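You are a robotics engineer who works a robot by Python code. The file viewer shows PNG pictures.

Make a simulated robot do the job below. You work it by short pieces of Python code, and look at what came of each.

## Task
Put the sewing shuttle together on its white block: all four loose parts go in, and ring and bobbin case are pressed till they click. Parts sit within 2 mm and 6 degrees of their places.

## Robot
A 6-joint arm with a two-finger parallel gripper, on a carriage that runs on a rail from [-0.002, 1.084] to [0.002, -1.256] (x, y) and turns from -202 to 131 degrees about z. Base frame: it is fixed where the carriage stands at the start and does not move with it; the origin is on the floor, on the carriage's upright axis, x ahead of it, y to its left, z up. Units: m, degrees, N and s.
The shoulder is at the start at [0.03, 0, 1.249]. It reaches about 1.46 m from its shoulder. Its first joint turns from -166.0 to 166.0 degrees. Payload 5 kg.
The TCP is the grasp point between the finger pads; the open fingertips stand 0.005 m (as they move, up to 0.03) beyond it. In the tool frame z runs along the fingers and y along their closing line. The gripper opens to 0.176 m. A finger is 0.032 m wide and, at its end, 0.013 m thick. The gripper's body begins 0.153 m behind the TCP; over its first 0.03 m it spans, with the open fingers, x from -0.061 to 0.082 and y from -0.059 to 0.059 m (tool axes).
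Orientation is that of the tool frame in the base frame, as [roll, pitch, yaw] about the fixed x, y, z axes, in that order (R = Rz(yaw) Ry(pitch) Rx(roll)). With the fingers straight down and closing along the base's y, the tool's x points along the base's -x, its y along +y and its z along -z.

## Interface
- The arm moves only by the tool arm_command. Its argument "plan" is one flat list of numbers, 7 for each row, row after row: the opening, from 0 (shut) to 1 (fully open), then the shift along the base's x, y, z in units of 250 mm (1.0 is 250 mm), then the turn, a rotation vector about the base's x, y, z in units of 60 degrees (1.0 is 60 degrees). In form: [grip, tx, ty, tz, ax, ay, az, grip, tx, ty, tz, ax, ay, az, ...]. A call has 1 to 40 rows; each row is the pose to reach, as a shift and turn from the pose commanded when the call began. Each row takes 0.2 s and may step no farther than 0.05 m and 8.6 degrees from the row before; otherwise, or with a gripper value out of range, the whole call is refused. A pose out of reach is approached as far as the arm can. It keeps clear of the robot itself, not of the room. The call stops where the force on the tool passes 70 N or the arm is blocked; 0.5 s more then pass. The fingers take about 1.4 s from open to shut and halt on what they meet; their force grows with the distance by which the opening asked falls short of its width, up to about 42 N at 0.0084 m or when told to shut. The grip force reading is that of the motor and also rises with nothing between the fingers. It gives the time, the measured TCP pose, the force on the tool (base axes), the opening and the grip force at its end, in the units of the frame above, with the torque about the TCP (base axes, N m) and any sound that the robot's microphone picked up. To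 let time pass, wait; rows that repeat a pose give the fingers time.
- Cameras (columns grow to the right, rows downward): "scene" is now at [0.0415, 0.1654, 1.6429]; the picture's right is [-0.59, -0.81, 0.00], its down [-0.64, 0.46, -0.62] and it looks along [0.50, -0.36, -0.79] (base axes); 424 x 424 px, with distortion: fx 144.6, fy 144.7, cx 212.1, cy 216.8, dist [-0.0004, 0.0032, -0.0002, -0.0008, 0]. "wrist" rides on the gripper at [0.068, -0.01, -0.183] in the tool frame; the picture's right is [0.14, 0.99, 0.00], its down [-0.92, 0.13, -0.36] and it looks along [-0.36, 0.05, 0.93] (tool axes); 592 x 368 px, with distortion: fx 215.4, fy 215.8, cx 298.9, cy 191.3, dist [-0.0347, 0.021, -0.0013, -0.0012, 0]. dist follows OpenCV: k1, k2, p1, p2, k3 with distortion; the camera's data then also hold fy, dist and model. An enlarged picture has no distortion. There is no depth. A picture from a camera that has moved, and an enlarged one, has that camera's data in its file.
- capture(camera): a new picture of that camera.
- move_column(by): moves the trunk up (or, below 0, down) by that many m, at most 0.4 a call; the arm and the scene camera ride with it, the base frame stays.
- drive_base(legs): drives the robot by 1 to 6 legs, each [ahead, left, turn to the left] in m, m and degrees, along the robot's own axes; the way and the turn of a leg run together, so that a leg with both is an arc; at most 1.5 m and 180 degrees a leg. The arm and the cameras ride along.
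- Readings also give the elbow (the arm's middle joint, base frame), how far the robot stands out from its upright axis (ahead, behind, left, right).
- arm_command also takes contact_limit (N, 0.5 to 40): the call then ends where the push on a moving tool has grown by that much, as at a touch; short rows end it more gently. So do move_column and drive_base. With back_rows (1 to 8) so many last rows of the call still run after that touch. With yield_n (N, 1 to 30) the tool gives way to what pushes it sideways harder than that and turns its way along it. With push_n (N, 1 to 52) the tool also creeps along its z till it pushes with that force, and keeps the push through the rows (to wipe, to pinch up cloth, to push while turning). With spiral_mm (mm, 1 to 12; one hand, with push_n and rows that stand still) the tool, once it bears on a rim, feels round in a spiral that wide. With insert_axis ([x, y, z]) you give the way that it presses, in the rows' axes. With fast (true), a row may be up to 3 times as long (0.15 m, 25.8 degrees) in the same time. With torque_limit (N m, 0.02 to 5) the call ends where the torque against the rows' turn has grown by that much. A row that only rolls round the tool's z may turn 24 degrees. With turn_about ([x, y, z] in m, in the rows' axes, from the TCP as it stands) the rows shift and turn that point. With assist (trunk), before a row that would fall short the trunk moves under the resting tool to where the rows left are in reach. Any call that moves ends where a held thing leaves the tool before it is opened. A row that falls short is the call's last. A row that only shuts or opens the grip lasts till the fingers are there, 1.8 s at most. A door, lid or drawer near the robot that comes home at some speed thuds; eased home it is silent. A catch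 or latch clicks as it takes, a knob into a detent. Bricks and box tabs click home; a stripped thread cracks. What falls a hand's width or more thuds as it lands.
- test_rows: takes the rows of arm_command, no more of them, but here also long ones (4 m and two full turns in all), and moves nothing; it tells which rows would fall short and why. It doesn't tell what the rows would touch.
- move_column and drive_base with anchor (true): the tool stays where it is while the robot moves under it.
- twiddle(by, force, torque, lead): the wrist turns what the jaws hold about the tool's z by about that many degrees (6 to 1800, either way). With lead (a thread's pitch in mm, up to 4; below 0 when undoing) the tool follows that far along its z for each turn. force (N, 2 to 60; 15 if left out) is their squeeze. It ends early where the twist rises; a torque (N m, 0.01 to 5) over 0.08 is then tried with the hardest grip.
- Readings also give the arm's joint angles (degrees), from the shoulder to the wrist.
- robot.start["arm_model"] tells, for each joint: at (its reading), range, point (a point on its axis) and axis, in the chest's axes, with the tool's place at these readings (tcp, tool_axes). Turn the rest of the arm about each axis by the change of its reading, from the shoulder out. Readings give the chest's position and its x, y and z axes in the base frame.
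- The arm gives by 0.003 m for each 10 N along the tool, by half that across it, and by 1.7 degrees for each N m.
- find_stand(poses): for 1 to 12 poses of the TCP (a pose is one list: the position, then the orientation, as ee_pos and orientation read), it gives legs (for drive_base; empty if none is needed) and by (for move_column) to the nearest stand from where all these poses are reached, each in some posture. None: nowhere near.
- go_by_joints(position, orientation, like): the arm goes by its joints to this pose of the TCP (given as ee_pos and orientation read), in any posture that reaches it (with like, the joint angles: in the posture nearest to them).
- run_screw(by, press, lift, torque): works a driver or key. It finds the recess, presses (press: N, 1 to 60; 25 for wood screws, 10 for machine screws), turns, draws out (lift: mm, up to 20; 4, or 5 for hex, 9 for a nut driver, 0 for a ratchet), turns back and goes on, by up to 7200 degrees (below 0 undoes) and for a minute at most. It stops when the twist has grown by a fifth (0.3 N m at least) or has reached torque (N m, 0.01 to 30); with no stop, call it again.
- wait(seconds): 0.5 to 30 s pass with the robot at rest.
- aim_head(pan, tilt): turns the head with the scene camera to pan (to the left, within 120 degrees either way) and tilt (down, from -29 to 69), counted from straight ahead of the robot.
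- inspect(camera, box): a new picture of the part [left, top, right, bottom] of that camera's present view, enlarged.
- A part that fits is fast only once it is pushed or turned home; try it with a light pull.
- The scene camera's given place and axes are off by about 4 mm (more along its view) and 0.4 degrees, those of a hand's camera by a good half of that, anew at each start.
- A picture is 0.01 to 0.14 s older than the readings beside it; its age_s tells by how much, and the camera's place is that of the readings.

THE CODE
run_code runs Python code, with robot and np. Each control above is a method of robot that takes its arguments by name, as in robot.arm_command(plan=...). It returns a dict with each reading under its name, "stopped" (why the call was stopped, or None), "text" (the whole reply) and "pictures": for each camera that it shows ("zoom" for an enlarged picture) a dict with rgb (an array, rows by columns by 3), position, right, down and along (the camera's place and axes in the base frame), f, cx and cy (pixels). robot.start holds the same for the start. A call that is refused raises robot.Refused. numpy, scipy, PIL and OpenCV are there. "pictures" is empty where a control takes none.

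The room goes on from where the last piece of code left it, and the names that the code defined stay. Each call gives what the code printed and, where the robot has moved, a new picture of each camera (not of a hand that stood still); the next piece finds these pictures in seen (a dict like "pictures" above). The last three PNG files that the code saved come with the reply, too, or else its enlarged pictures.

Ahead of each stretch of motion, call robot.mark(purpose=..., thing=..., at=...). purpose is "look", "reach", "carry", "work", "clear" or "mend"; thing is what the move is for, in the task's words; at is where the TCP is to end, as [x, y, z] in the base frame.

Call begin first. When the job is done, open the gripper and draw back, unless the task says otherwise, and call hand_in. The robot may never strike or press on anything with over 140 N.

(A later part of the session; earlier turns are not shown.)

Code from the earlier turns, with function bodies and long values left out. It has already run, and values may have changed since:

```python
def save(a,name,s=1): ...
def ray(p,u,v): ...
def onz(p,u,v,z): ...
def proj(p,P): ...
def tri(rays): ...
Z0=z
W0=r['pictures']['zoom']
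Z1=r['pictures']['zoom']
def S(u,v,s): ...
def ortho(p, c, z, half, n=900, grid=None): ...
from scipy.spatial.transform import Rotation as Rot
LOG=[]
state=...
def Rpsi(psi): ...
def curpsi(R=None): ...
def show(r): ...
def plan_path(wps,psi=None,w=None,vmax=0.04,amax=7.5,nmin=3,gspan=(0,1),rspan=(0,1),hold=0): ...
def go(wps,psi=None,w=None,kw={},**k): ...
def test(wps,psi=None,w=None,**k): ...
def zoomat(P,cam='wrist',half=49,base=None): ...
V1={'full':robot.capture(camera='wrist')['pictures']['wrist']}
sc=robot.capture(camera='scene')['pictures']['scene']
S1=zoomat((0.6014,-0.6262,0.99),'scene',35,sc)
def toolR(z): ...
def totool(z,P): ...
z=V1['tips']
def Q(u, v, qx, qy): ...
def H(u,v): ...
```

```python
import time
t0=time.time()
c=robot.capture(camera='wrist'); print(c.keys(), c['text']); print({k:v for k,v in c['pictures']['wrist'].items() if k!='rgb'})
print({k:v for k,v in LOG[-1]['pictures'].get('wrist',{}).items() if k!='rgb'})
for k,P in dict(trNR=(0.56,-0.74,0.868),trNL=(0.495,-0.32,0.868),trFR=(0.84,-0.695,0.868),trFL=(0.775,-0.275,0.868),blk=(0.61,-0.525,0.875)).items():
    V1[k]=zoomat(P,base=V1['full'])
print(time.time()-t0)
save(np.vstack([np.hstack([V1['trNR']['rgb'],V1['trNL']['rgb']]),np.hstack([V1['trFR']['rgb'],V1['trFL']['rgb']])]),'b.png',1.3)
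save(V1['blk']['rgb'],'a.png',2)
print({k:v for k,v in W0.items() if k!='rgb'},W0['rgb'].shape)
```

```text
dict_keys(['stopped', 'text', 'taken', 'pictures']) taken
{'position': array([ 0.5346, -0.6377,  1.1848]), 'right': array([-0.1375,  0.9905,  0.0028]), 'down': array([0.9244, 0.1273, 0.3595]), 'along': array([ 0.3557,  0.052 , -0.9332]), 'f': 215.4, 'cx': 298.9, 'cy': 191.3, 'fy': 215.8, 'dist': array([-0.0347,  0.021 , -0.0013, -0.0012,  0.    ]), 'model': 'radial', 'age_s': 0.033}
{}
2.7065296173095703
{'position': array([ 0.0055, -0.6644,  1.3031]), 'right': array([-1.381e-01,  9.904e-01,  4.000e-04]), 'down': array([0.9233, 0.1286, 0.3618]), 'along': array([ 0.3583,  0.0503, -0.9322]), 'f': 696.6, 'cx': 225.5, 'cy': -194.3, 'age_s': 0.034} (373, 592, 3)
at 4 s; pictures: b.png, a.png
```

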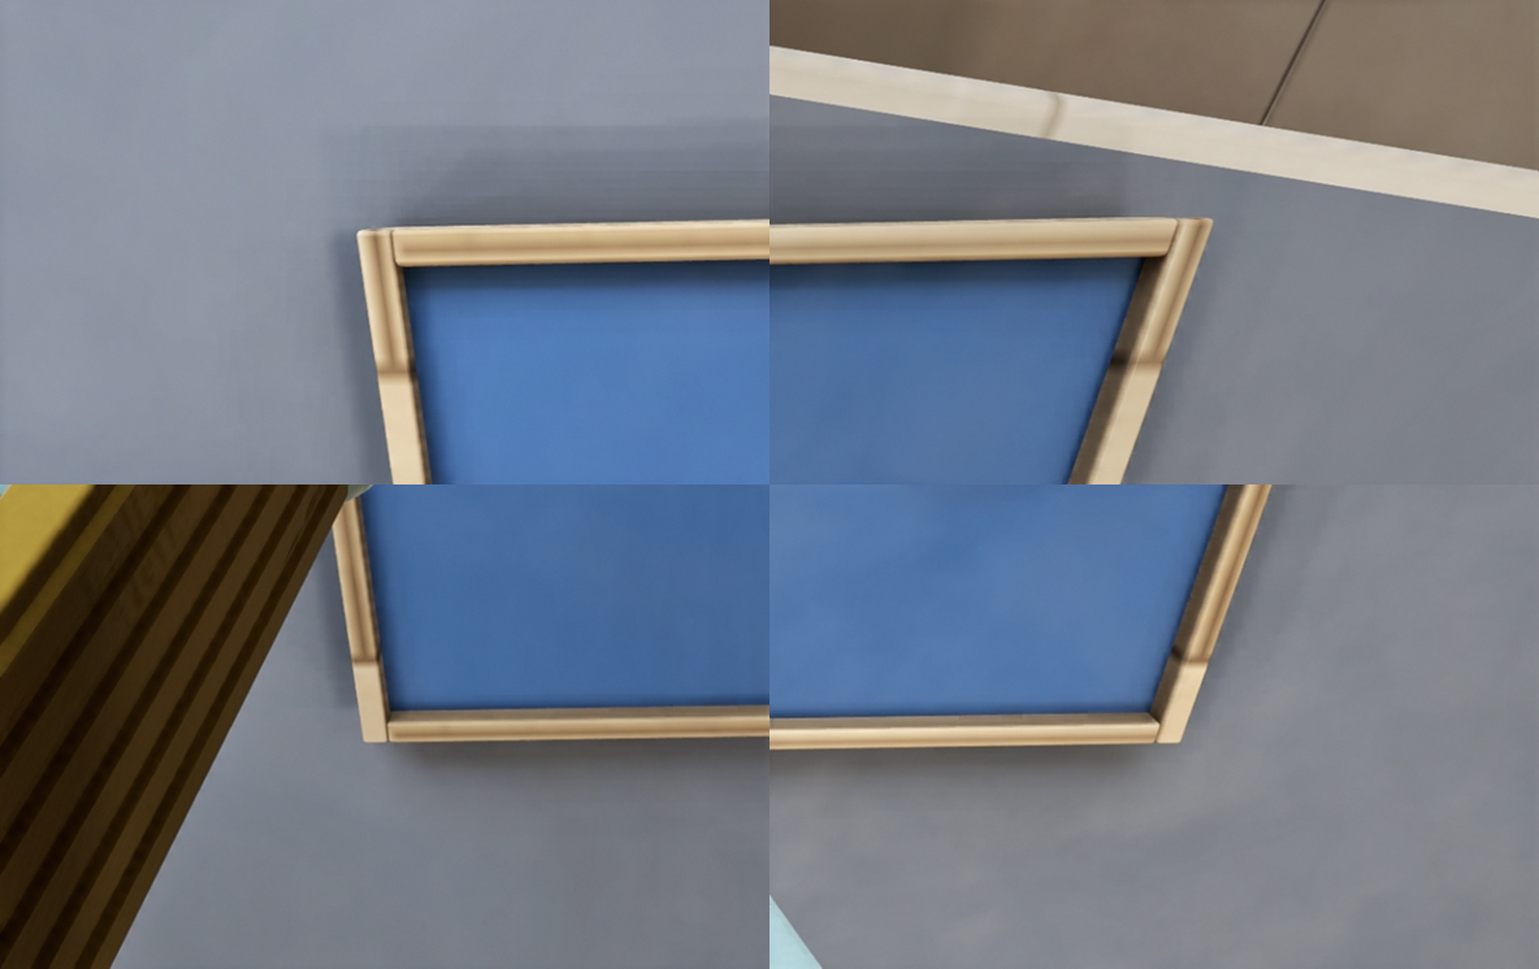

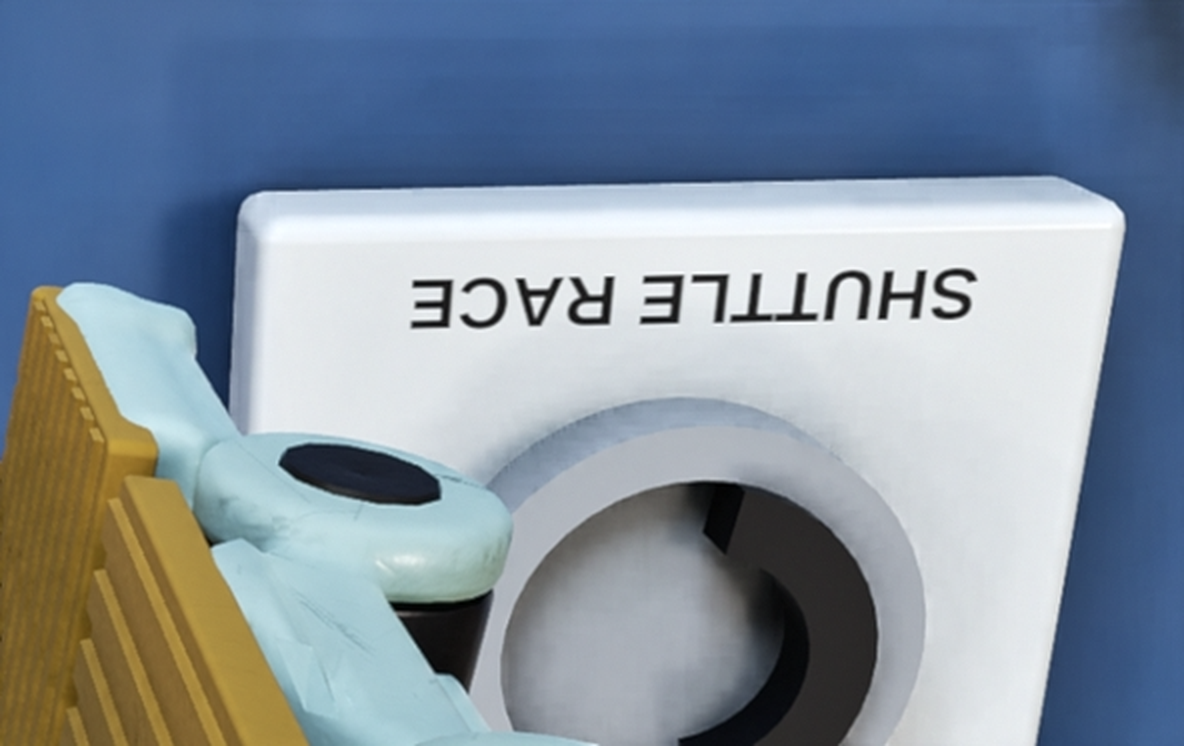

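```python
r=go([(0.675,-0.618,0.965),(0.692,-0.617,0.932)],0,0.022,vmax=0.025)
time.sleep(1.5)
V2={'full':robot.capture(camera='wrist')['pictures']['wrist']}
print({k:v for k,v in V2['full'].items() if k!='rgb'})
for k,P in dict(race=(0.648,-0.52,0.88),hook=(0.693,-0.62,0.875),ring=(0.68,-0.37,0.865),case=(0.54,-0.468,0.88),bob=(0.49,-0.648,0.87),trNR=(0.56,-0.74,0.868),trNL=(0.495,-0.32,0.868),trFL=(0.775,-0.275,0.868),blk=(0.61,-0.525,0.875)).items():
    V2[k]=zoomat(P,base=V2['full'])
save(V2['race']['rgb'],'a.png',2);save(V2['hook']['rgb'],'b.png',2)
def quad(V,ks,name): save(np.vstack([np.hstack([V[ks[0]]['rgb'],V[ks[1]]['rgb']]),np.hstack([V[ks[2]]['rgb'],V[ks[3]]['rgb']])]),name,1.3)
quad(V2,['blk','ring','case','trNR'],'c.png')
```

```text
7 rows
t: 6.2
ee_pos: [0.6927, -0.6177, 0.933]
orientation: [-180.0, -0.4, -180.0]
force: [0.0, 0.8, 0.7]
torque: [-0.02, 0.01, -0.02]
width: 0.022
finger_force: 0.0
joint angles: [42.9, 55.1, 0.0, 82.8, -0.4, 42.3, -42.6]
elbow: [0.4394, -0.3802, 1.5825]
joints allow a turn about the tool's z of: [210.0, -130.0]
trunk travel left (down, up): [-0.216, 0.134]
robot x, y, heading: [-0.0021, -0.0024, 0.3]
stands out: [0.767, 0.247, 1.314, 1.486]
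chest position: [0.0, -0.0, 1.2483]
chest axes: [[1.0, 0.0, 0.0001], [0.0, 1.0, -0.0001], [-0.0001, 0.0001, 1.0]]
head pan, tilt: [-36.0, 51.9]
{'position': array([ 0.6256, -0.6284,  1.1165]), 'right': array([-0.1377,  0.9905,  0.0012]), 'down': array([0.9256, 0.1282, 0.3564]), 'along': array([ 0.3528,  0.0502, -0.9343]), 'f': 215.4, 'cx': 298.9, 'cy': 191.3, 'fy': 215.8, 'dist': array([-0.0347,  0.021 , -0.0013, -0.0012,  0.    ]), 'model': 'radial', 'age_s': 0.026}
at 6 s; pictures: scene, wrist, a.png, b.png, c.png
```

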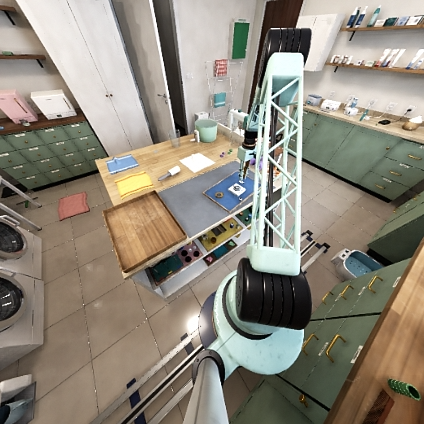

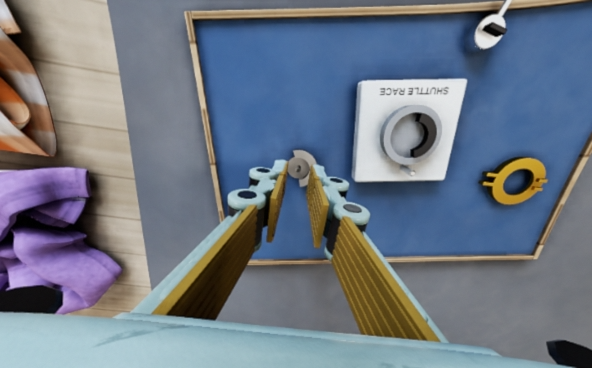

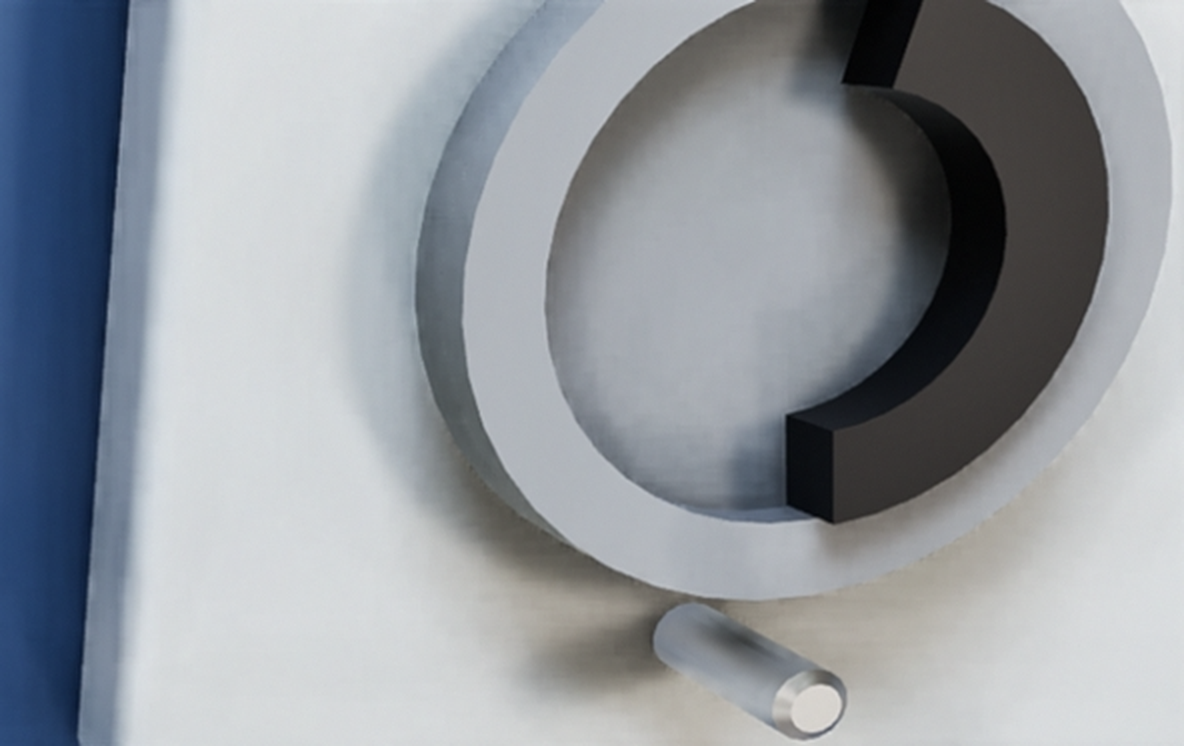

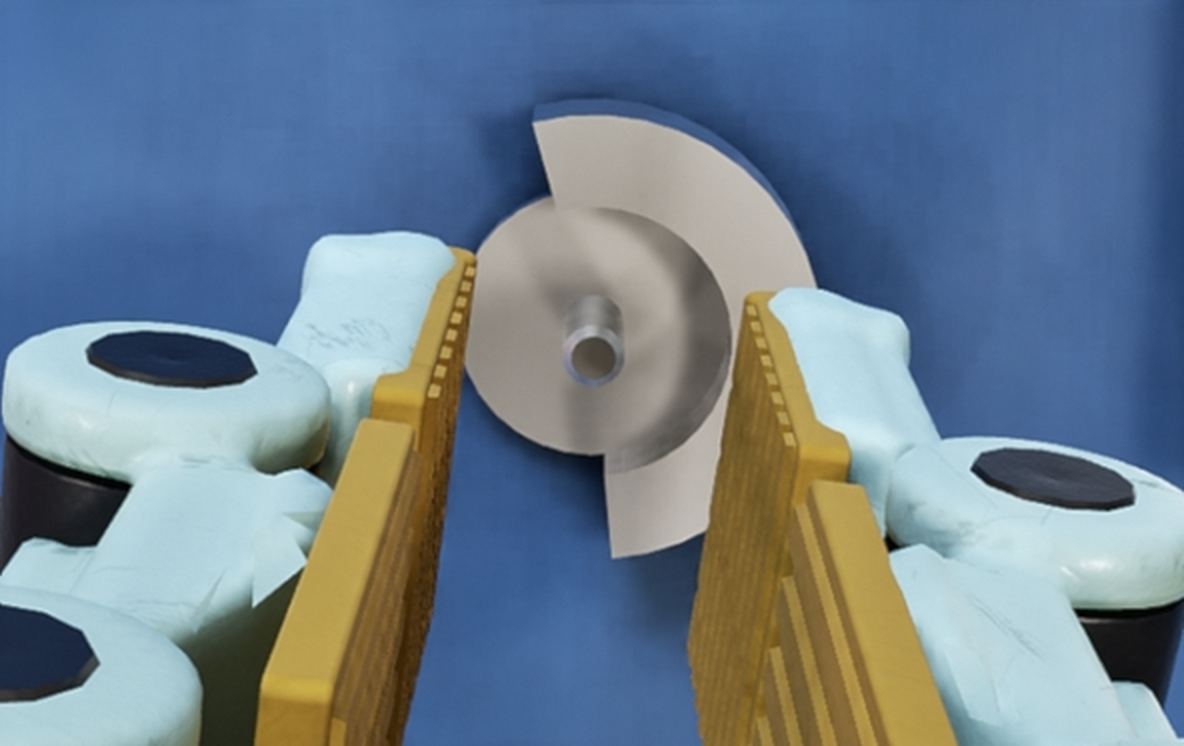

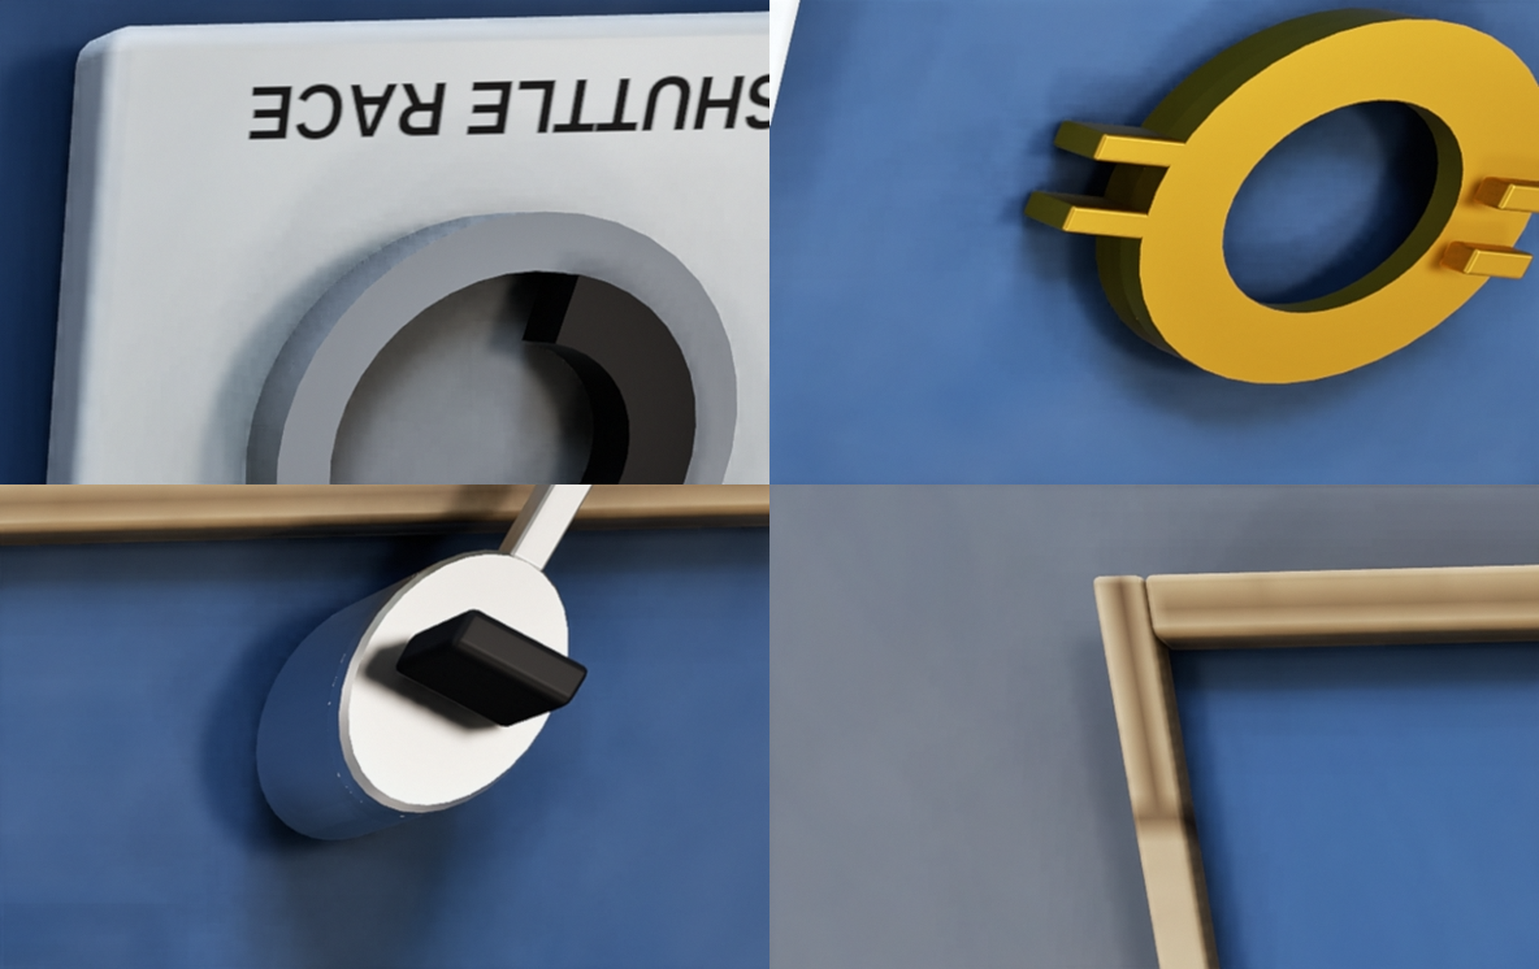

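```python
def zoompx(u,v,cam='wrist',half=49):
    Hh,W=(368,592) if cam=='wrist' else (424,424); hv=half*Hh/W
    u=np.clip(u,half,W-half); v=np.clip(v,hv,Hh-hv)
    r=robot.inspect(camera=cam,box=[int(round(u-half)),int(round(v-hv)),int(round(u+half)),int(round(v+hv))])
    z=r['pictures']['zoom']; z['tcp']=np.array(state['r']['ee_pos']); z['ori']=np.array(state['r']['orientation']); z['cp']=state['cp'].copy(); z['psi']=state['psi']
    return z
V2['race2']=zoompx(412,140,half=62); V2['ring2']=zoompx(515,181); V2['case2']=zoompx(492,25); V2['blk2']=zoompx(415,100)
def Q(u,v,qx,qy): a,b=S(u,v,1.3); return a-592*qx,b-373*qy
obs={
'post':[(V1['hook'],H(472,585)),(V2['hook'],S(594,356,2)),(Z1,S(515,139,2))],
'rimN':[(V1['hook'],H(364,186)),(V2['hook'],S(533,122,2)),(Z1,S(568,170,2))],
'rimF':[(V1['hook'],H(507,897)),(V2['hook'],S(612,558,2)),(Z1,S(463,124,2))],
'rimNb':[(V1['hook'],H(370,120)),(V2['hook'],S(536,105,2))],
'rimNi':[(V1['hook'],H(408,328)),(V2['hook'],S(557,211,2))],
'rimFi':[(V1['hook'],H(494,758)),(V2['hook'],S(605,473,2))],
'rimFib':[(V1['hook'],H(494,698)),(V2['hook'],S(604,455,2))],
'drvN':[(V1['race'],S(750,260,2)),(V2['race'],S(891,87,2))],
'drvNb':[(V1['race'],S(727,238,2)),(V2['race'],S(842,82,2))],
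'drvF':[(V2['race'],S(833,431,2)),(Z1,S(368,273,2))],
'drvFb':[(V1['race'],S(702,445,2)),(V2['race'],S(787,414,2))],
'E1':[(V1['blk'],S(412,326,2)),(V2['blk'],Q(249,136,0,0))],
'E2':[(V1['blk'],S(641,321,2)),(V2['blk'],Q(468,131,0,0))],
'trNR':[(V1['trNR'],Q(358,230,0,0)),(V2['trNR'],Q(1094,577,1,1)),(W0,S(89,423,2)),(Z0,S(961,437,2.5))],
'trNRm':[(V1['trNR'],Q(395,374,0,0)),(V2['trNR'],Q(1158,821,1,1))],
'forkN':[(V1['ring'],Q(1088,206,1,0)),(V2['ring'],Q(1103,137,1,0))],
'forkF':[(V1['ring'],Q(1067,266,1,0)),(V2['ring'],Q(1063,231,1,0))],
'lugF':[(V1['ring'],Q(1388,301,1,0)),(V2['ring'],Q(1522,277,1,0))],
'pin':[(V2['race'],S(815,709,2)),(Z1,S(327,222,2))],
}
for k,o in obs.items():
    P,e=tri([ray(p,*uv) for p,uv in o[:2]]); print(k,P.round(4),np.round(np.array(e)*1000,2))
z=V2['hook']
print('cam in tool',totool(z,z['position']))
for dz in [0.02,0.025,0.028,0.03,0.033]:
    out=[totool(z,onz(z,*S(u,v,2),z['tcp'][2]-dz)) for u,v in [(477,260),(745,298),(687,648)]]
    print(dz,np.round(np.array(out)*1000,1).tolist())
save(V2['race2']['rgb'],'a.png',2.5);quad(V2,['blk2','ring2','case2','trFL'],'c.png')
S2=zoomat((0.67,-0.57,0.89),'scene',35); save(S2['rgb'],'b.png',2.5)
```

```text
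post [ 0.6864 -0.6205  0.8914] [0.12 0.12]
rimN [ 0.6673 -0.6286  0.8867] [0.11 0.11]
rimF [ 0.707  -0.616   0.8865] [0.11 0.11]
rimNb [ 0.6672 -0.6286  0.8785] [0.11 0.11]
rimNi [ 0.675  -0.6255  0.8864] [0.08 0.08]
rimFi [ 0.6986 -0.6178  0.8869] [0.1 0.1]
rimFib [ 0.6993 -0.6178  0.8792] [0.09 0.09]
drvN [ 0.6202 -0.5165  0.9095] [0.13 0.13]
drvNb [ 0.6202 -0.5166  0.9023] [0.08 0.08]
drvF [ 0.6486 -0.5047  0.897 ] [1.04 1.04]
drvFb [ 0.6463 -0.5127  0.9027] [0.04 0.04]
E1 [ 0.6019 -0.5542  0.896 ] [0.1 0.1]
E2 [ 0.5977 -0.528   0.896 ] [0.06 0.06]
trNR [ 0.558  -0.7413  0.8799] [0.02 0.02]
trNRm [ 0.5812 -0.7343  0.8811] [0.06 0.06]
forkN [ 0.6619 -0.4075  0.8862] [0.13 0.13]
forkF [ 0.6764 -0.4061  0.8853] [0.09 0.09]
lugF [ 0.6731 -0.3406  0.8896] [0.25 0.25]
pin [ 0.6703 -0.5034  0.9052] [0.23 0.23]
cam in tool [ 0.06837943 -0.0107     -0.18302709]
0.02 [[18.5, -13.8, 20.1], [18.4, 7.8, 20.1], [-12.1, 7.7, 19.9]]
0.025 [[17.3, -13.9, 25.1], [17.2, 8.3, 25.1], [-14.1, 8.2, 24.9]]
0.028 [[16.6, -13.9, 28.1], [16.4, 8.6, 28.1], [-15.3, 8.5, 27.9]]
0.03 [[16.1, -14.0, 30.1], [15.9, 8.8, 30.1], [-16.1, 8.7, 29.9]]
0.033 [[15.3, -14.0, 33.1], [15.2, 9.0, 33.1], [-17.3, 8.9, 32.9]]
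at 6 s; pictures: a.png, c.png, b.png
```

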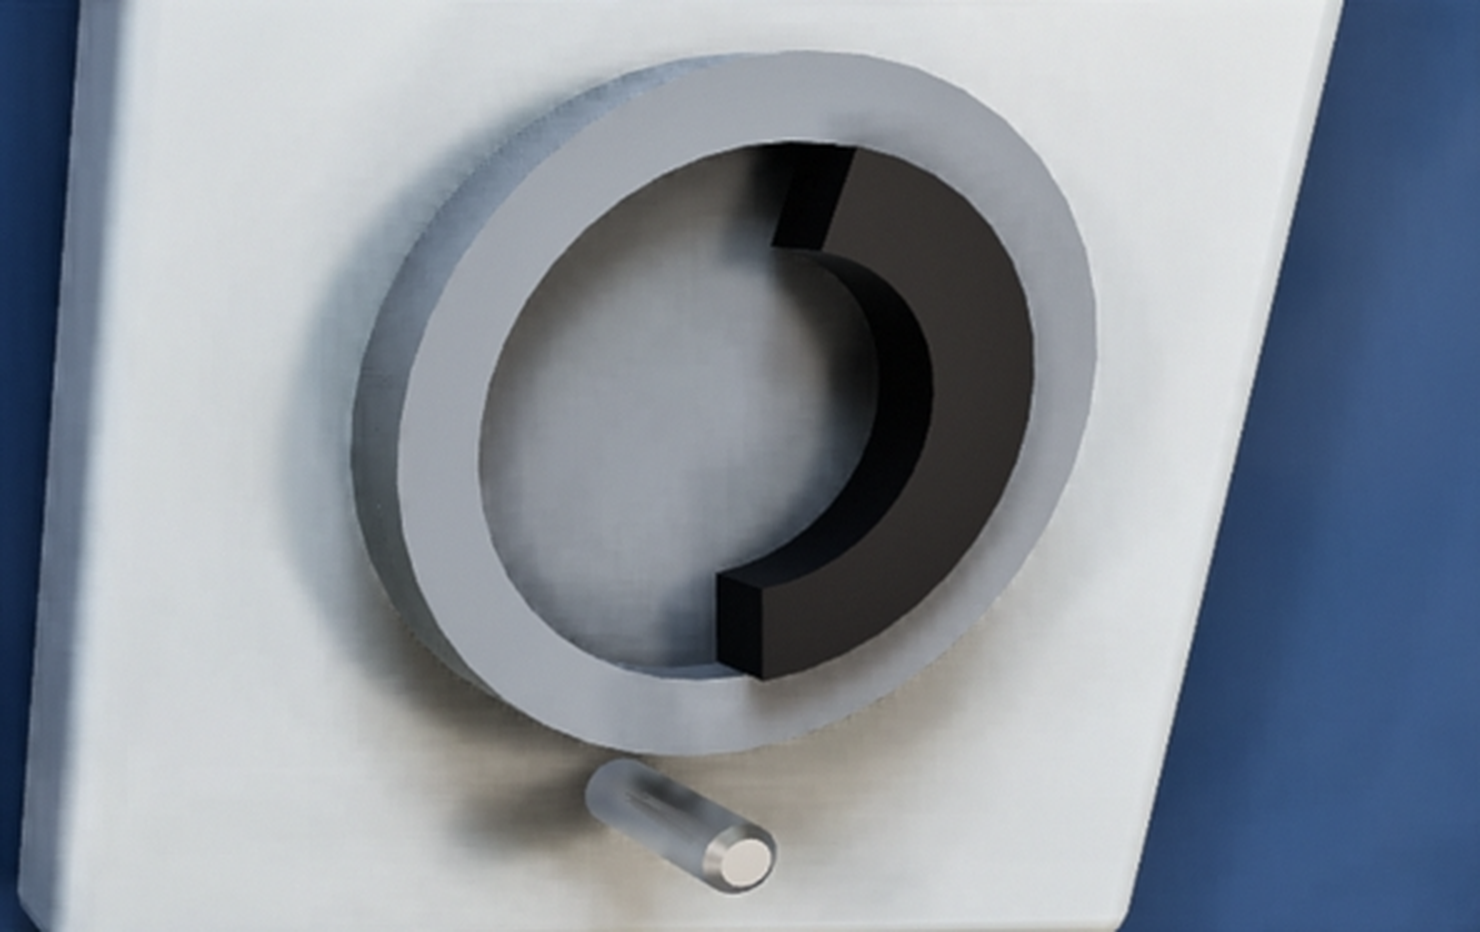

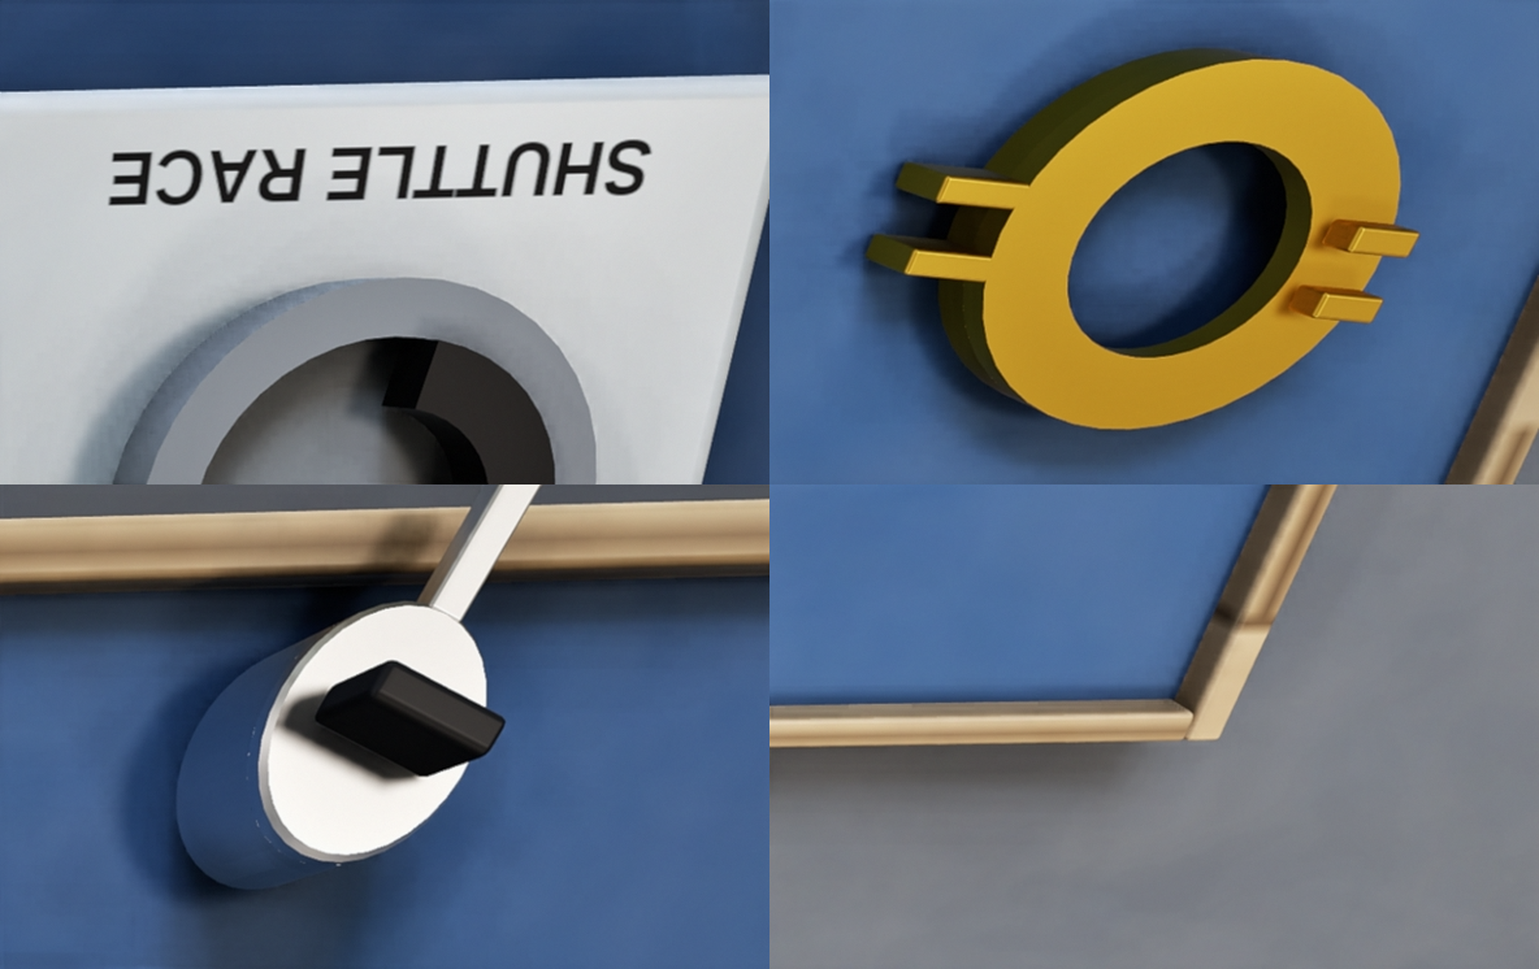

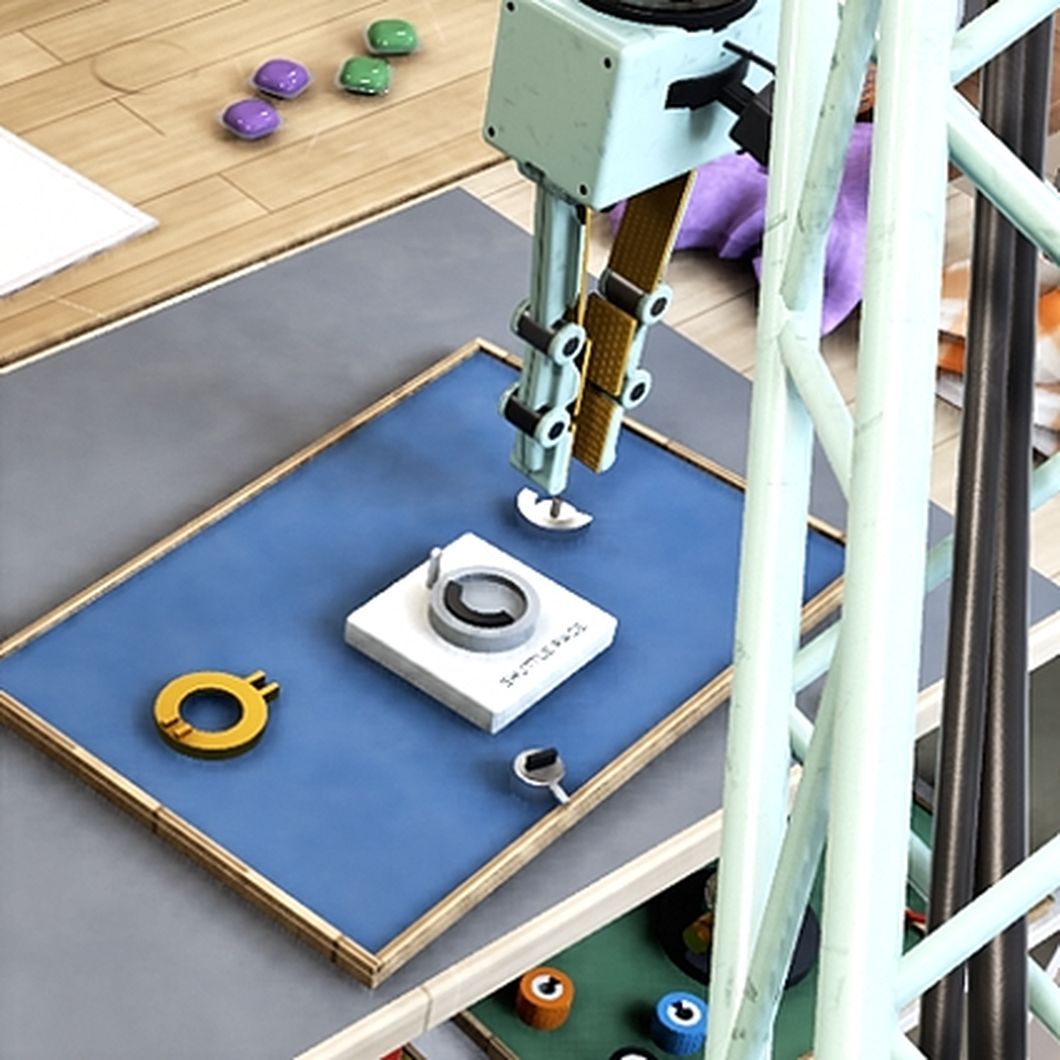

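```python
from scipy.optimize import least_squares
obs['trFL']=[(V1['trFL'],Q(1179,742,1,1)),(V2['trFL'],Q(1219,739,1,1)),(Z0,S(63,551,2.5))]
obs['trFLm']=[(V1['trFL'],Q(1196,660,1,1)),(V2['trFL'],Q(1252,626,1,1))]
obs['trNL']=[(V1['trNL'],Q(1214,219,1,0)),(W0,S(1083,418,2)),(Z0,S(467,841,2.5))]
obs['trFR']=[(V1['trFR'],Q(364,742,0,1)),(Z0,S(570,226,2.5))]
obs['bob']=[(W0,S(323,325,2)),(V1['bob'],Q(1133,666,1,1)),(Z0,S(941,577,2.5))]
obs['cfing']=[(W0,S(756,443,2)),(V1['case'],Q(534,538,0,1)),(Z1,S(530,612,2))]
obs['cfroot']=[(V1['case'],Q(498,624,0,1)),(V2['case2'],Q(460,620,0,1))]
obs['drvN'].append((Z1,S(432,316,2)))
# points fixed in the tool: name -> (function of params, observations)
CAMT=np.array([0.0676,-0.0108,-0.1838])
def vkey(p): return tuple(np.round(p['position'],4))
def iswrist(p): return p['position'][2]<1.5
Rct=Rpsi(0).as_matrix().T@np.stack([W0['right'],W0['down'],W0['along']],1)  # camera axes in tool (as given)
U,_,Vt=np.linalg.svd(Rct); Rct=U@Vt
def camR(p):
    U,_,Vt=np.linalg.svd(np.stack([p['right'],p['down'],p['along']],1)); return U@Vt
def toolfromcam(p):
    R=camR(p)@Rct.T; return p['position']-R@CAMT,R
for p,l in [(W0,robot.start),(V1['hook'],LOG[0]),(V2['hook'],LOG[1])]:
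    t,R=toolfromcam(p); print(t.round(4),Rot.from_matrix(R).as_euler('xyz',degrees=True).round(2),l['ee_pos'],l['orientation'])
tobs=[ # (wrist view of that pose, picture, uv, sx, sy, opening)
(V1['tips'],V1['tips'],S(341,168,2),1,-1,0.040),(V1['tips'],V1['tips'],S(828,238,2),1,1,0.040),(V1['tips'],V1['tips'],S(767,587,2),-1,1,0.040),
(V2['hook'],V2['hook'],S(477,260,2),1,-1,0.022),(V2['hook'],V2['hook'],S(745,298,2),1,1,0.022),(V2['hook'],V2['hook'],S(687,648,2),-1,1,0.022),
(V1['tips'],S1,S(562,577,2.5),1,-1,0.040),(V2['hook'],S2,S(597,473,2.5),1,-1,0.022)]
same=[['trNR','trNL','trFR','trFL'],['trNRm','trFLm'],['E1','E2'],['rimN','rimF','rimNi','rimFi'],['drvN','drvF'],['drvNb','drvFb'],['forkN','forkF']]
def BA(verbose=True,sp=0.0005,sr=0.08):
    names=list(obs); views=sorted({vkey(p) for o in obs.values() for p,_ in o if iswrist(p)}|{vkey(t[0]) for t in tobs})
    ws=sorted({t[5] for t in tobs})
    P0=np.array([tri([ray(p,*uv) for p,uv in obs[k]])[0] for k in names])
    x0=np.r_[np.zeros(12),np.zeros(6*len(views)),np.full(len(ws),0.028),0.0155,0.0003,P0.ravel()]
    def unpack(x):
        i=12+6*len(views)
        return x[:6],x[6:12],dict(zip(views,x[12:i].reshape(-1,6))),dict(zip(ws,x[i:i+len(ws)])),x[i+len(ws)],x[i+len(ws)+1],dict(zip(names,x[i+len(ws)+2:].reshape(-1,3)))
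    def res(x):
        m,s,v,tz,hw,gp,P=unpack(x); out=[m[:3]/0.002,m[3:]/np.radians(.25),s[:3]/np.array([.004,.004,.008]),s[3:]/np.radians(.4),[(hw-0.0155)/0.0007,(gp-0.0003)/0.0005]]
        Rm=Rot.from_rotvec(m[3:]).as_matrix();Rs=Rot.from_rotvec(s[3:]).as_matrix()
        cache={}
        def tool(p):
            k=vkey(p)
            if k not in cache:
                t,R=toolfromcam(p); d=v[k]; cache[k]=(t+d[:3],Rot.from_rotvec(d[3:]).as_matrix()@R)
            return cache[k]
        def pr(p,X):
            if iswrist(p): t,R=tool(p); o=t+R@(CAMT+m[:3]); C=R@Rct@Rm
            else: C0=camR(p); o=p['position']+C0@s[:3]; C=C0@Rs
            c=C.T@(X-o); return np.array([p['cx']+p['f']*c[0]/c[2],p['cy']+p['f']*c[1]/c[2]])
        for k in views: out+= [v[k][:3]/sp,v[k][3:]/np.radians(sr)]
        for w in ws: out.append([(tz[w]-0.028)/0.003])
        for k in names:
            for p,uv in obs[k]: out.append((pr(p,P[k])-uv)/0.8)
        for pv,p,uv,sx,sy,w in tobs:
            t,R=tool(pv); out.append((pr(p,t+R@np.array([sx*hw,sy*(w/2+gp),tz[w]]))-uv)/(2.0 if iswrist(p) else 1.0))
        for g in same:
            zz=np.array([P[k][2] for k in g]); out.append((zz-zz.mean())/0.0003)
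        return np.concatenate([np.ravel(o) for o in out])
    r=least_squares(res,x0,loss='soft_l1',f_scale=2,x_scale=1e-3)
    sd=np.sqrt(np.diag(np.linalg.inv(r.jac.T@r.jac)))
    m,s,v,tz,hw,gp,P=unpack(r.x); ms,ss,vs,tzs,_,_,Ps=unpack(sd)
    if verbose:
        print('cost',r.cost,len(r.fun)-len(x0),'max',np.abs(r.fun).max())
        print('mount',(m[:3]*1e3).round(2),np.degrees(m[3:]).round(2),'sd',(ms[:3]*1e3).round(2),np.degrees(ms[3:]).round(2)); print('scene',(s[:3]*1e3).round(1),np.degrees(s[3:]).round(2))
        for k in views: print(np.array(k),(v[k][:3]*1e3).round(2),np.degrees(v[k][3:]).round(2))
        print({k:(round(a*1e3,1),round(tzs[k]*1e3,1)) for k,a in tz.items()},hw,gp)
        for k in names: print(k,P[k].round(4),(Ps[k]*1e3).round(1))
    return dict(m=m,s=s,v=v,tz=tz,P=P,hw=hw,gp=gp)
B=BA()
```

```text
[ 0.0731 -0.6536  1.1193] [180.   0. 180.] [0.0722, -0.653, 1.1189] [-180.0, 0.0, 180.0]
[ 0.6017 -0.6266  1.0008] [ 1.7988e+02 -1.6000e-01  1.7997e+02] [0.6014, -0.6262, 0.9989] [179.9, -0.3, -180.0]
[ 0.6921 -0.6176  0.9323] [180.    -0.34 179.98] [0.6927, -0.6177, 0.933] [-180.0, -0.4, -180.0]
cost 19.772862804181397 80 max 1.8636871167644387
mount [-0.55  3.1   2.49] [-0.23 -0.04 -0.16] sd [0.52 0.41 1.83] [0.09 0.1  0.11]
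scene [ 1.6 -3.8  7.6] [ 0.25  0.37 -0.53]
[ 0.0055 -0.6644  1.3031] [-0.11  0.05  0.11] [-0.05 -0.02  0.08]
[ 0.5346 -0.6377  1.1848] [-0.24 -0.03 -0.33] [ 0.01 -0.03 -0.  ]
[ 0.6256 -0.6284  1.1165] [0.32 0.03 0.19] [ 0.02  0.03 -0.07]
{0.022: (np.float64(25.3), np.float64(1.9)), 0.04: (np.float64(26.0), np.float64(1.8))} 0.01564248837252701 0.0001200157948573947
post [ 0.6886 -0.6174  0.8882] [0.7 0.4 2. ]
rimN [ 0.6693 -0.6256  0.8835] [0.6 0.4 2. ]
rimF [ 0.7091 -0.6128  0.8835] [0.7 0.5 2. ]
rimNb [ 0.6692 -0.6255  0.8756] [0.7 0.4 2.2]
rimNi [ 0.6769 -0.6224  0.8835] [0.6 0.4 2. ]
rimFi [ 0.7009 -0.6146  0.8836] [0.7 0.4 2. ]
rimFib [ 0.7014 -0.6147  0.8762] [0.8 0.5 2.3]
drvN [ 0.6218 -0.5132  0.9064] [0.6 0.5 1.9]
drvNb [ 0.6218 -0.5133  0.899 ] [0.6 0.6 2. ]
drvF [ 0.6481 -0.5091  0.9068] [0.6 0.5 1.9]
drvFb [ 0.648  -0.5091  0.8991] [0.6 0.6 2. ]
E1 [ 0.6035 -0.551   0.8927] [0.6 0.5 2. ]
E2 [ 0.5993 -0.5247  0.8927] [0.6 0.5 2. ]
trNR [ 0.56   -0.7384  0.8775] [0.6 0.6 1.9]
trNRm [ 0.5831 -0.7317  0.8781] [0.6 0.6 2. ]
forkN [ 0.6637 -0.4031  0.8822] [0.7 0.9 2. ]
forkF [ 0.6781 -0.4023  0.8821] [0.8 0.9 2. ]
lugF [ 0.6748 -0.3359  0.8857] [0.8 1.2 2.1]
pin [ 0.669  -0.5079  0.9154] [0.6 0.6 1.9]
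trFL [ 0.7699 -0.2783  0.8778] [1.1 1.1 2. ]
trFLm [ 0.7473 -0.285   0.8777] [1.1 1.4 2. ]
trNL [ 0.4933 -0.3232  0.8778] [0.8 0.9 1.9]
trFR [ 0.8371 -0.6941  0.8777] [1.2 0.7 2. ]
bob [ 0.4904 -0.6462  0.8755] [0.6 0.5 2. ]
cfing [ 0.5153 -0.4611  0.888 ] [0.7 0.6 1.9]
cfroot [ 0.5293 -0.462   0.8877] [0.7 0.7 2. ]
at 6 s; pictures: none, as the robot has not moved
```

```python
def fix(p,useview=True):
    q=dict(p); m=B['m']; s=B['s']
    if iswrist(p):
        t,R=toolfromcam(p)
        if useview and vkey(p) in B['v']:
            d=B['v'][vkey(p)]; t=t+d[:3]; R=Rot.from_rotvec(d[3:]).as_matrix()@R
        o=t+R@(CAMT+m[:3]); C=R@Rct@Rot.from_rotvec(m[3:]).as_matrix(); q['T']=t;q['R']=R
    else:
        C0=camR(p); o=p['position']+C0@s[:3]; C=C0@Rot.from_rotvec(s[3:]).as_matrix()
    q.update(position=o,right=C[:,0],down=C[:,1],along=C[:,2]); return q
from scipy.ndimage import map_coordinates,gaussian_filter1d
def circfit(p,c,z,r,a0=0,a1=360,w=0.0015,n=120,it=3,angs=None):
    c=np.array(c[:2],float); img=p['rgb'].astype(float)
    A=np.radians(np.linspace(a0,a1,n) if angs is None else angs)
    for _ in range(it):
        rs=np.linspace(r-w,r+w,61); pts=[];st=[]
        for a in A:
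            P=np.c_[c[0]+rs*np.cos(a),c[1]+rs*np.sin(a),np.full(61,z)]; uv=proj(p,P)
            if uv.min()<1 or uv[:,0].max()>img.shape[1]-2 or uv[:,1].max()>img.shape[0]-2: continue
            g=sum(gaussian_filter1d(map_coordinates(img[...,k],[uv[:,1],uv[:,0]],order=1),2,order=1)**2 for k in range(3))
            i=np.argmax(g[3:-3])+3; pts.append(P[i,:2]); st.append(g[i]**.5)
        pts=np.array(pts)
        f=least_squares(lambda x:(np.linalg.norm(pts-x[:2],axis=1)-x[2])*1e3,np.r_[c,r],loss='cauchy',f_scale=0.1)
        c=f.x[:2]; r=f.x[2]; w=max(w*0.6,0.0006)
    return c.round(5),round(r,5),round(float(np.median(np.abs(f.fun))),3)
pr2=fix(V2['race2']);pr1=fix(V1['race'])
for zz in [0.906,0.907,0.908]:
    print(zz,'in',circfit(pr2,(0.635,-0.513),zz,0.0213),circfit(pr1,(0.635,-0.513),zz,0.0213,50,290))
    print(zz,'out',circfit(pr2,(0.635,-0.513),zz,0.0275),circfit(pr1,(0.635,-0.513),zz,0.0275,60,240))
ph2=fix(V2['hook']);ph1=fix(V1['hook'])
print('hook out',circfit(ph1,(0.6886,-0.6174),0.8835,0.021,20,195,w=0.001),circfit(ph2,(0.6886,-0.6174),0.8835,0.021,w=0.001,angs=np.r_[np.linspace(15,35,30),np.linspace(115,198,60)]))
print('hook disc',circfit(ph1,(0.6886,-0.6174),0.877,0.013,215,365,w=0.001),circfit(ph2,(0.6886,-0.6174),0.877,0.013,215,365,w=0.001))
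print('post',circfit(ph1,(0.6886,-0.6174),0.8876,0.0028,w=0.0004,it=1),circfit(ph2,(0.6886,-0.6174),0.8876,0.0028,w=0.0004,it=1))
save(ortho(pr2,(0.64,-0.513),0.907,0.04,1000,0.005),'a.png')
save(np.hstack([ortho(ph1,(0.6886,-0.6174),0.8835,0.03,750,0.005),ortho(ph2,(0.6886,-0.6174),0.8835,0.03,750,0.005)]),'b.png')
```

```text
0.906 in (array([ 0.63534, -0.51376]), np.float64(0.0219), 0.176) (array([ 0.63533, -0.51395]), np.float64(0.0221), 0.125)
0.906 out (array([ 0.63525, -0.51471]), np.float64(0.0277), 0.038) (array([ 0.63448, -0.51448]), np.float64(0.02783), 0.043)
0.907 in (array([ 0.63531, -0.51361]), np.float64(0.02124), 0.082) (array([ 0.63498, -0.5144 ]), np.float64(0.02204), 0.126)
0.907 out (array([ 0.63521, -0.51524]), np.float64(0.02756), 0.036) (array([ 0.63545, -0.51358]), np.float64(0.0278), 0.303)
0.908 in (array([ 0.63527, -0.51417]), np.float64(0.02116), 0.074) (array([ 0.63462, -0.5134 ]), np.float64(0.02064), 0.142)
0.908 out (array([ 0.63513, -0.51449]), np.float64(0.02847), 0.207) (array([ 0.6352, -0.5141]), np.float64(0.02771), 0.286)
hook out (array([ 0.68868, -0.61743]), np.float64(0.02095), 0.023) (array([ 0.68867, -0.61738]), np.float64(0.02093), 0.02)
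hook disc (array([ 0.68844, -0.61754]), np.float64(0.01285), 0.021) (array([ 0.68851, -0.61749]), np.float64(0.01282), 0.038)
post (array([ 0.68858, -0.6175 ]), np.float64(0.00276), 0.073) (array([ 0.68865, -0.61742]), np.float64(0.00281), 0.034)
at 6 s; pictures: a.png, b.png
```

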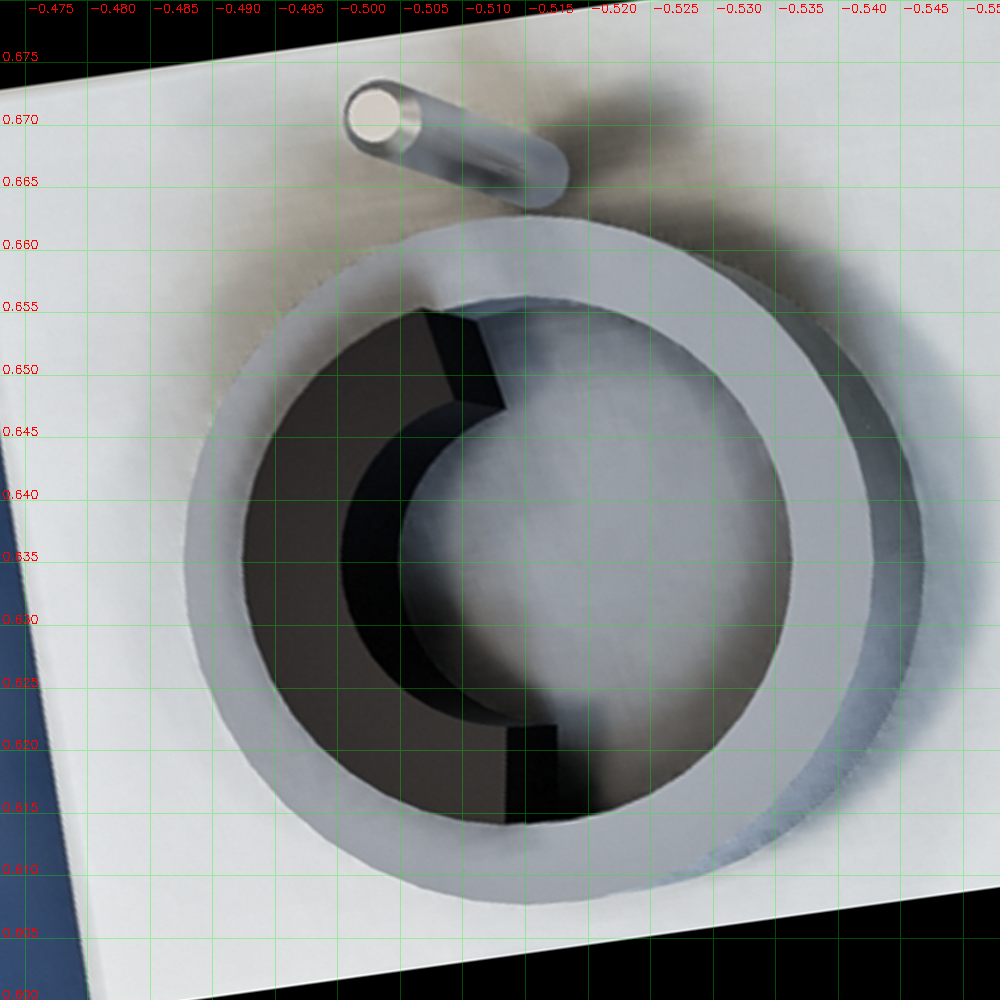

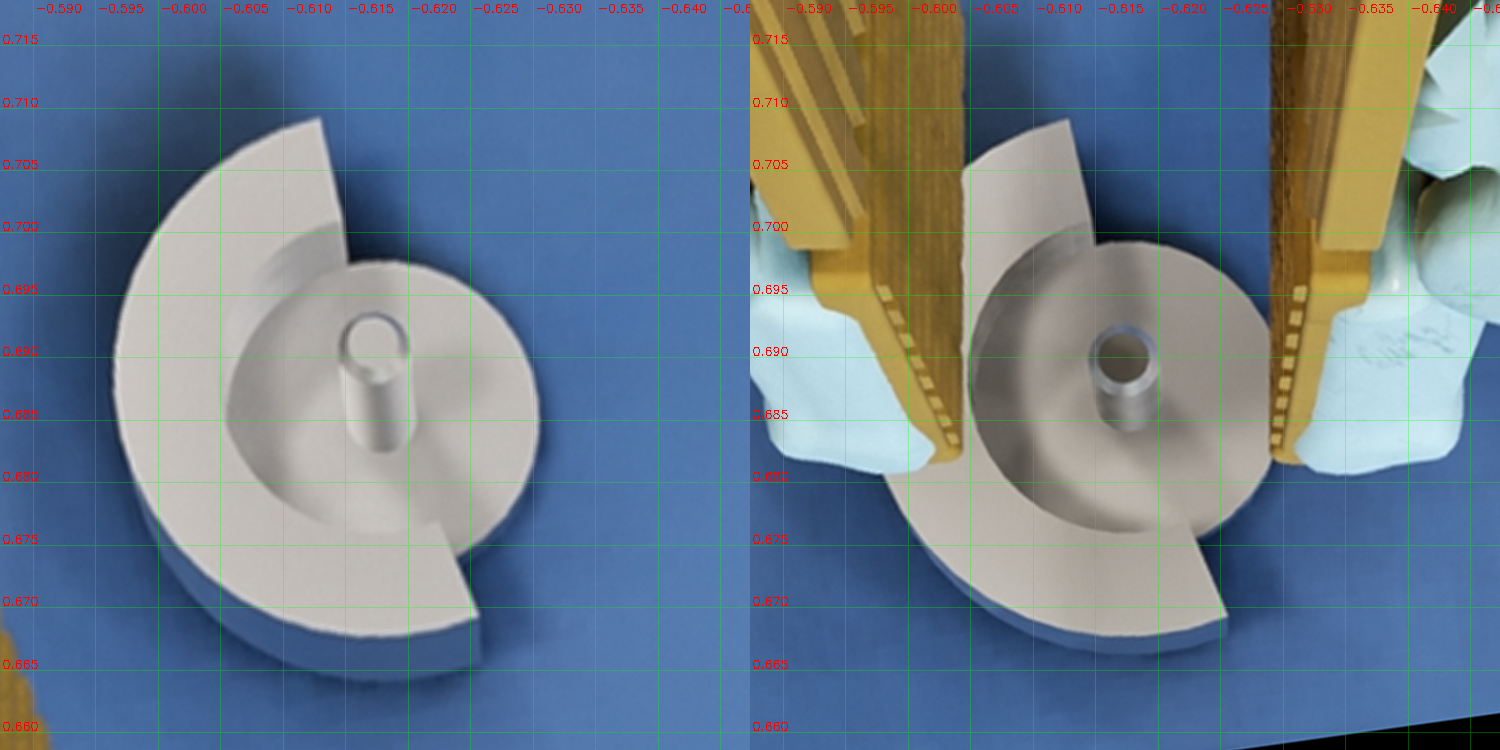

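```python
def rowsto(pts,ws=None,psis=None,kw={},tilt=None):
    pts=np.array(pts,float); n=len(pts)
    G=np.full(n,state['grip']) if ws is None else np.broadcast_to(np.array(ws,float)/0.176,(n,))
    A=np.zeros(n) if psis is None else np.broadcast_to(np.array(psis,float)-state['psi'],(n,))
    T=np.zeros((n,2)) if tilt is None else np.broadcast_to(np.array(tilt,float),(n,2))
    rows=np.c_[G,(pts-state['cp'])/0.25,T/60,A/60]
    r=robot.arm_command(plan=[float(x) for x in rows.ravel()],**kw)
    state.update(r=r,cp=pts[-1].copy(),psi=state['psi']+A[-1],grip=G[-1])
    if r['stopped'] or 'push_n' in kw or 'yield_n' in kw: state['cp']=np.array(r['ee_pos'],float)
    LOG.append(r); print(brief(r)); return r
def brief(r): return '\n'.join(l for l in r['text'].split('\n') if not l.startswith(('elbow','trunk','robot x','stands','chest','head')))
def here():
    f=fix(robot.capture(camera='wrist')['pictures']['wrist']); print('TCP by camera',f['T'].round(4),Rot.from_matrix(f['R']).as_euler('xyz',degrees=True).round(2)); return f
robot.mark(purpose='reach',thing='shuttle hook',at=[0.6886,-0.6174,0.909])
xy=np.array([0.6884,-0.6170])
pts=[(0.691,-0.617,0.929),(0.6895,-0.617,0.925),(*xy,0.921),(*xy,0.917),(*xy,0.9145)]+[(*xy,z) for z in np.arange(0.913,0.9025,-0.0008)]
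r=rowsto(pts,ws=[0.018,0.015]+[0.013]*(len(pts)-2),kw=dict(contact_limit=2.5))
f=here()
V3={'full':f,'hook':zoompx(299,180),'race':zoompx(422,148,half=66)}
S3=zoomat((0.67,-0.59,0.89),'scene',25)
save(V3['hook']['rgb'],'a.png',2); save(S3['rgb'],'b.png',2)
```

```text
t: 9.4
ee_pos: [0.6888, -0.6166, 0.909]
orientation: [-180.0, -0.4, 179.9]
force: [-0.5, 0.0, 0.8]
torque: [0.04, 0.0, 0.03]
width: 0.0117
finger_force: 0.0
joint angles: [43.1, 56.4, 0.0, 83.4, -0.3, 40.5, -42.8]
joints allow a turn about the tool's z of: [210.0, -130.0]
stopped in row 14: the force on the tool changed by as much as was asked; the commanded pose now lies on the row's line, as far along as the tool got
TCP by camera [ 0.6893 -0.617   0.9094] [-179.95   -0.22  179.94]
at 9 s; pictures: scene, wrist, a.png, b.png
```

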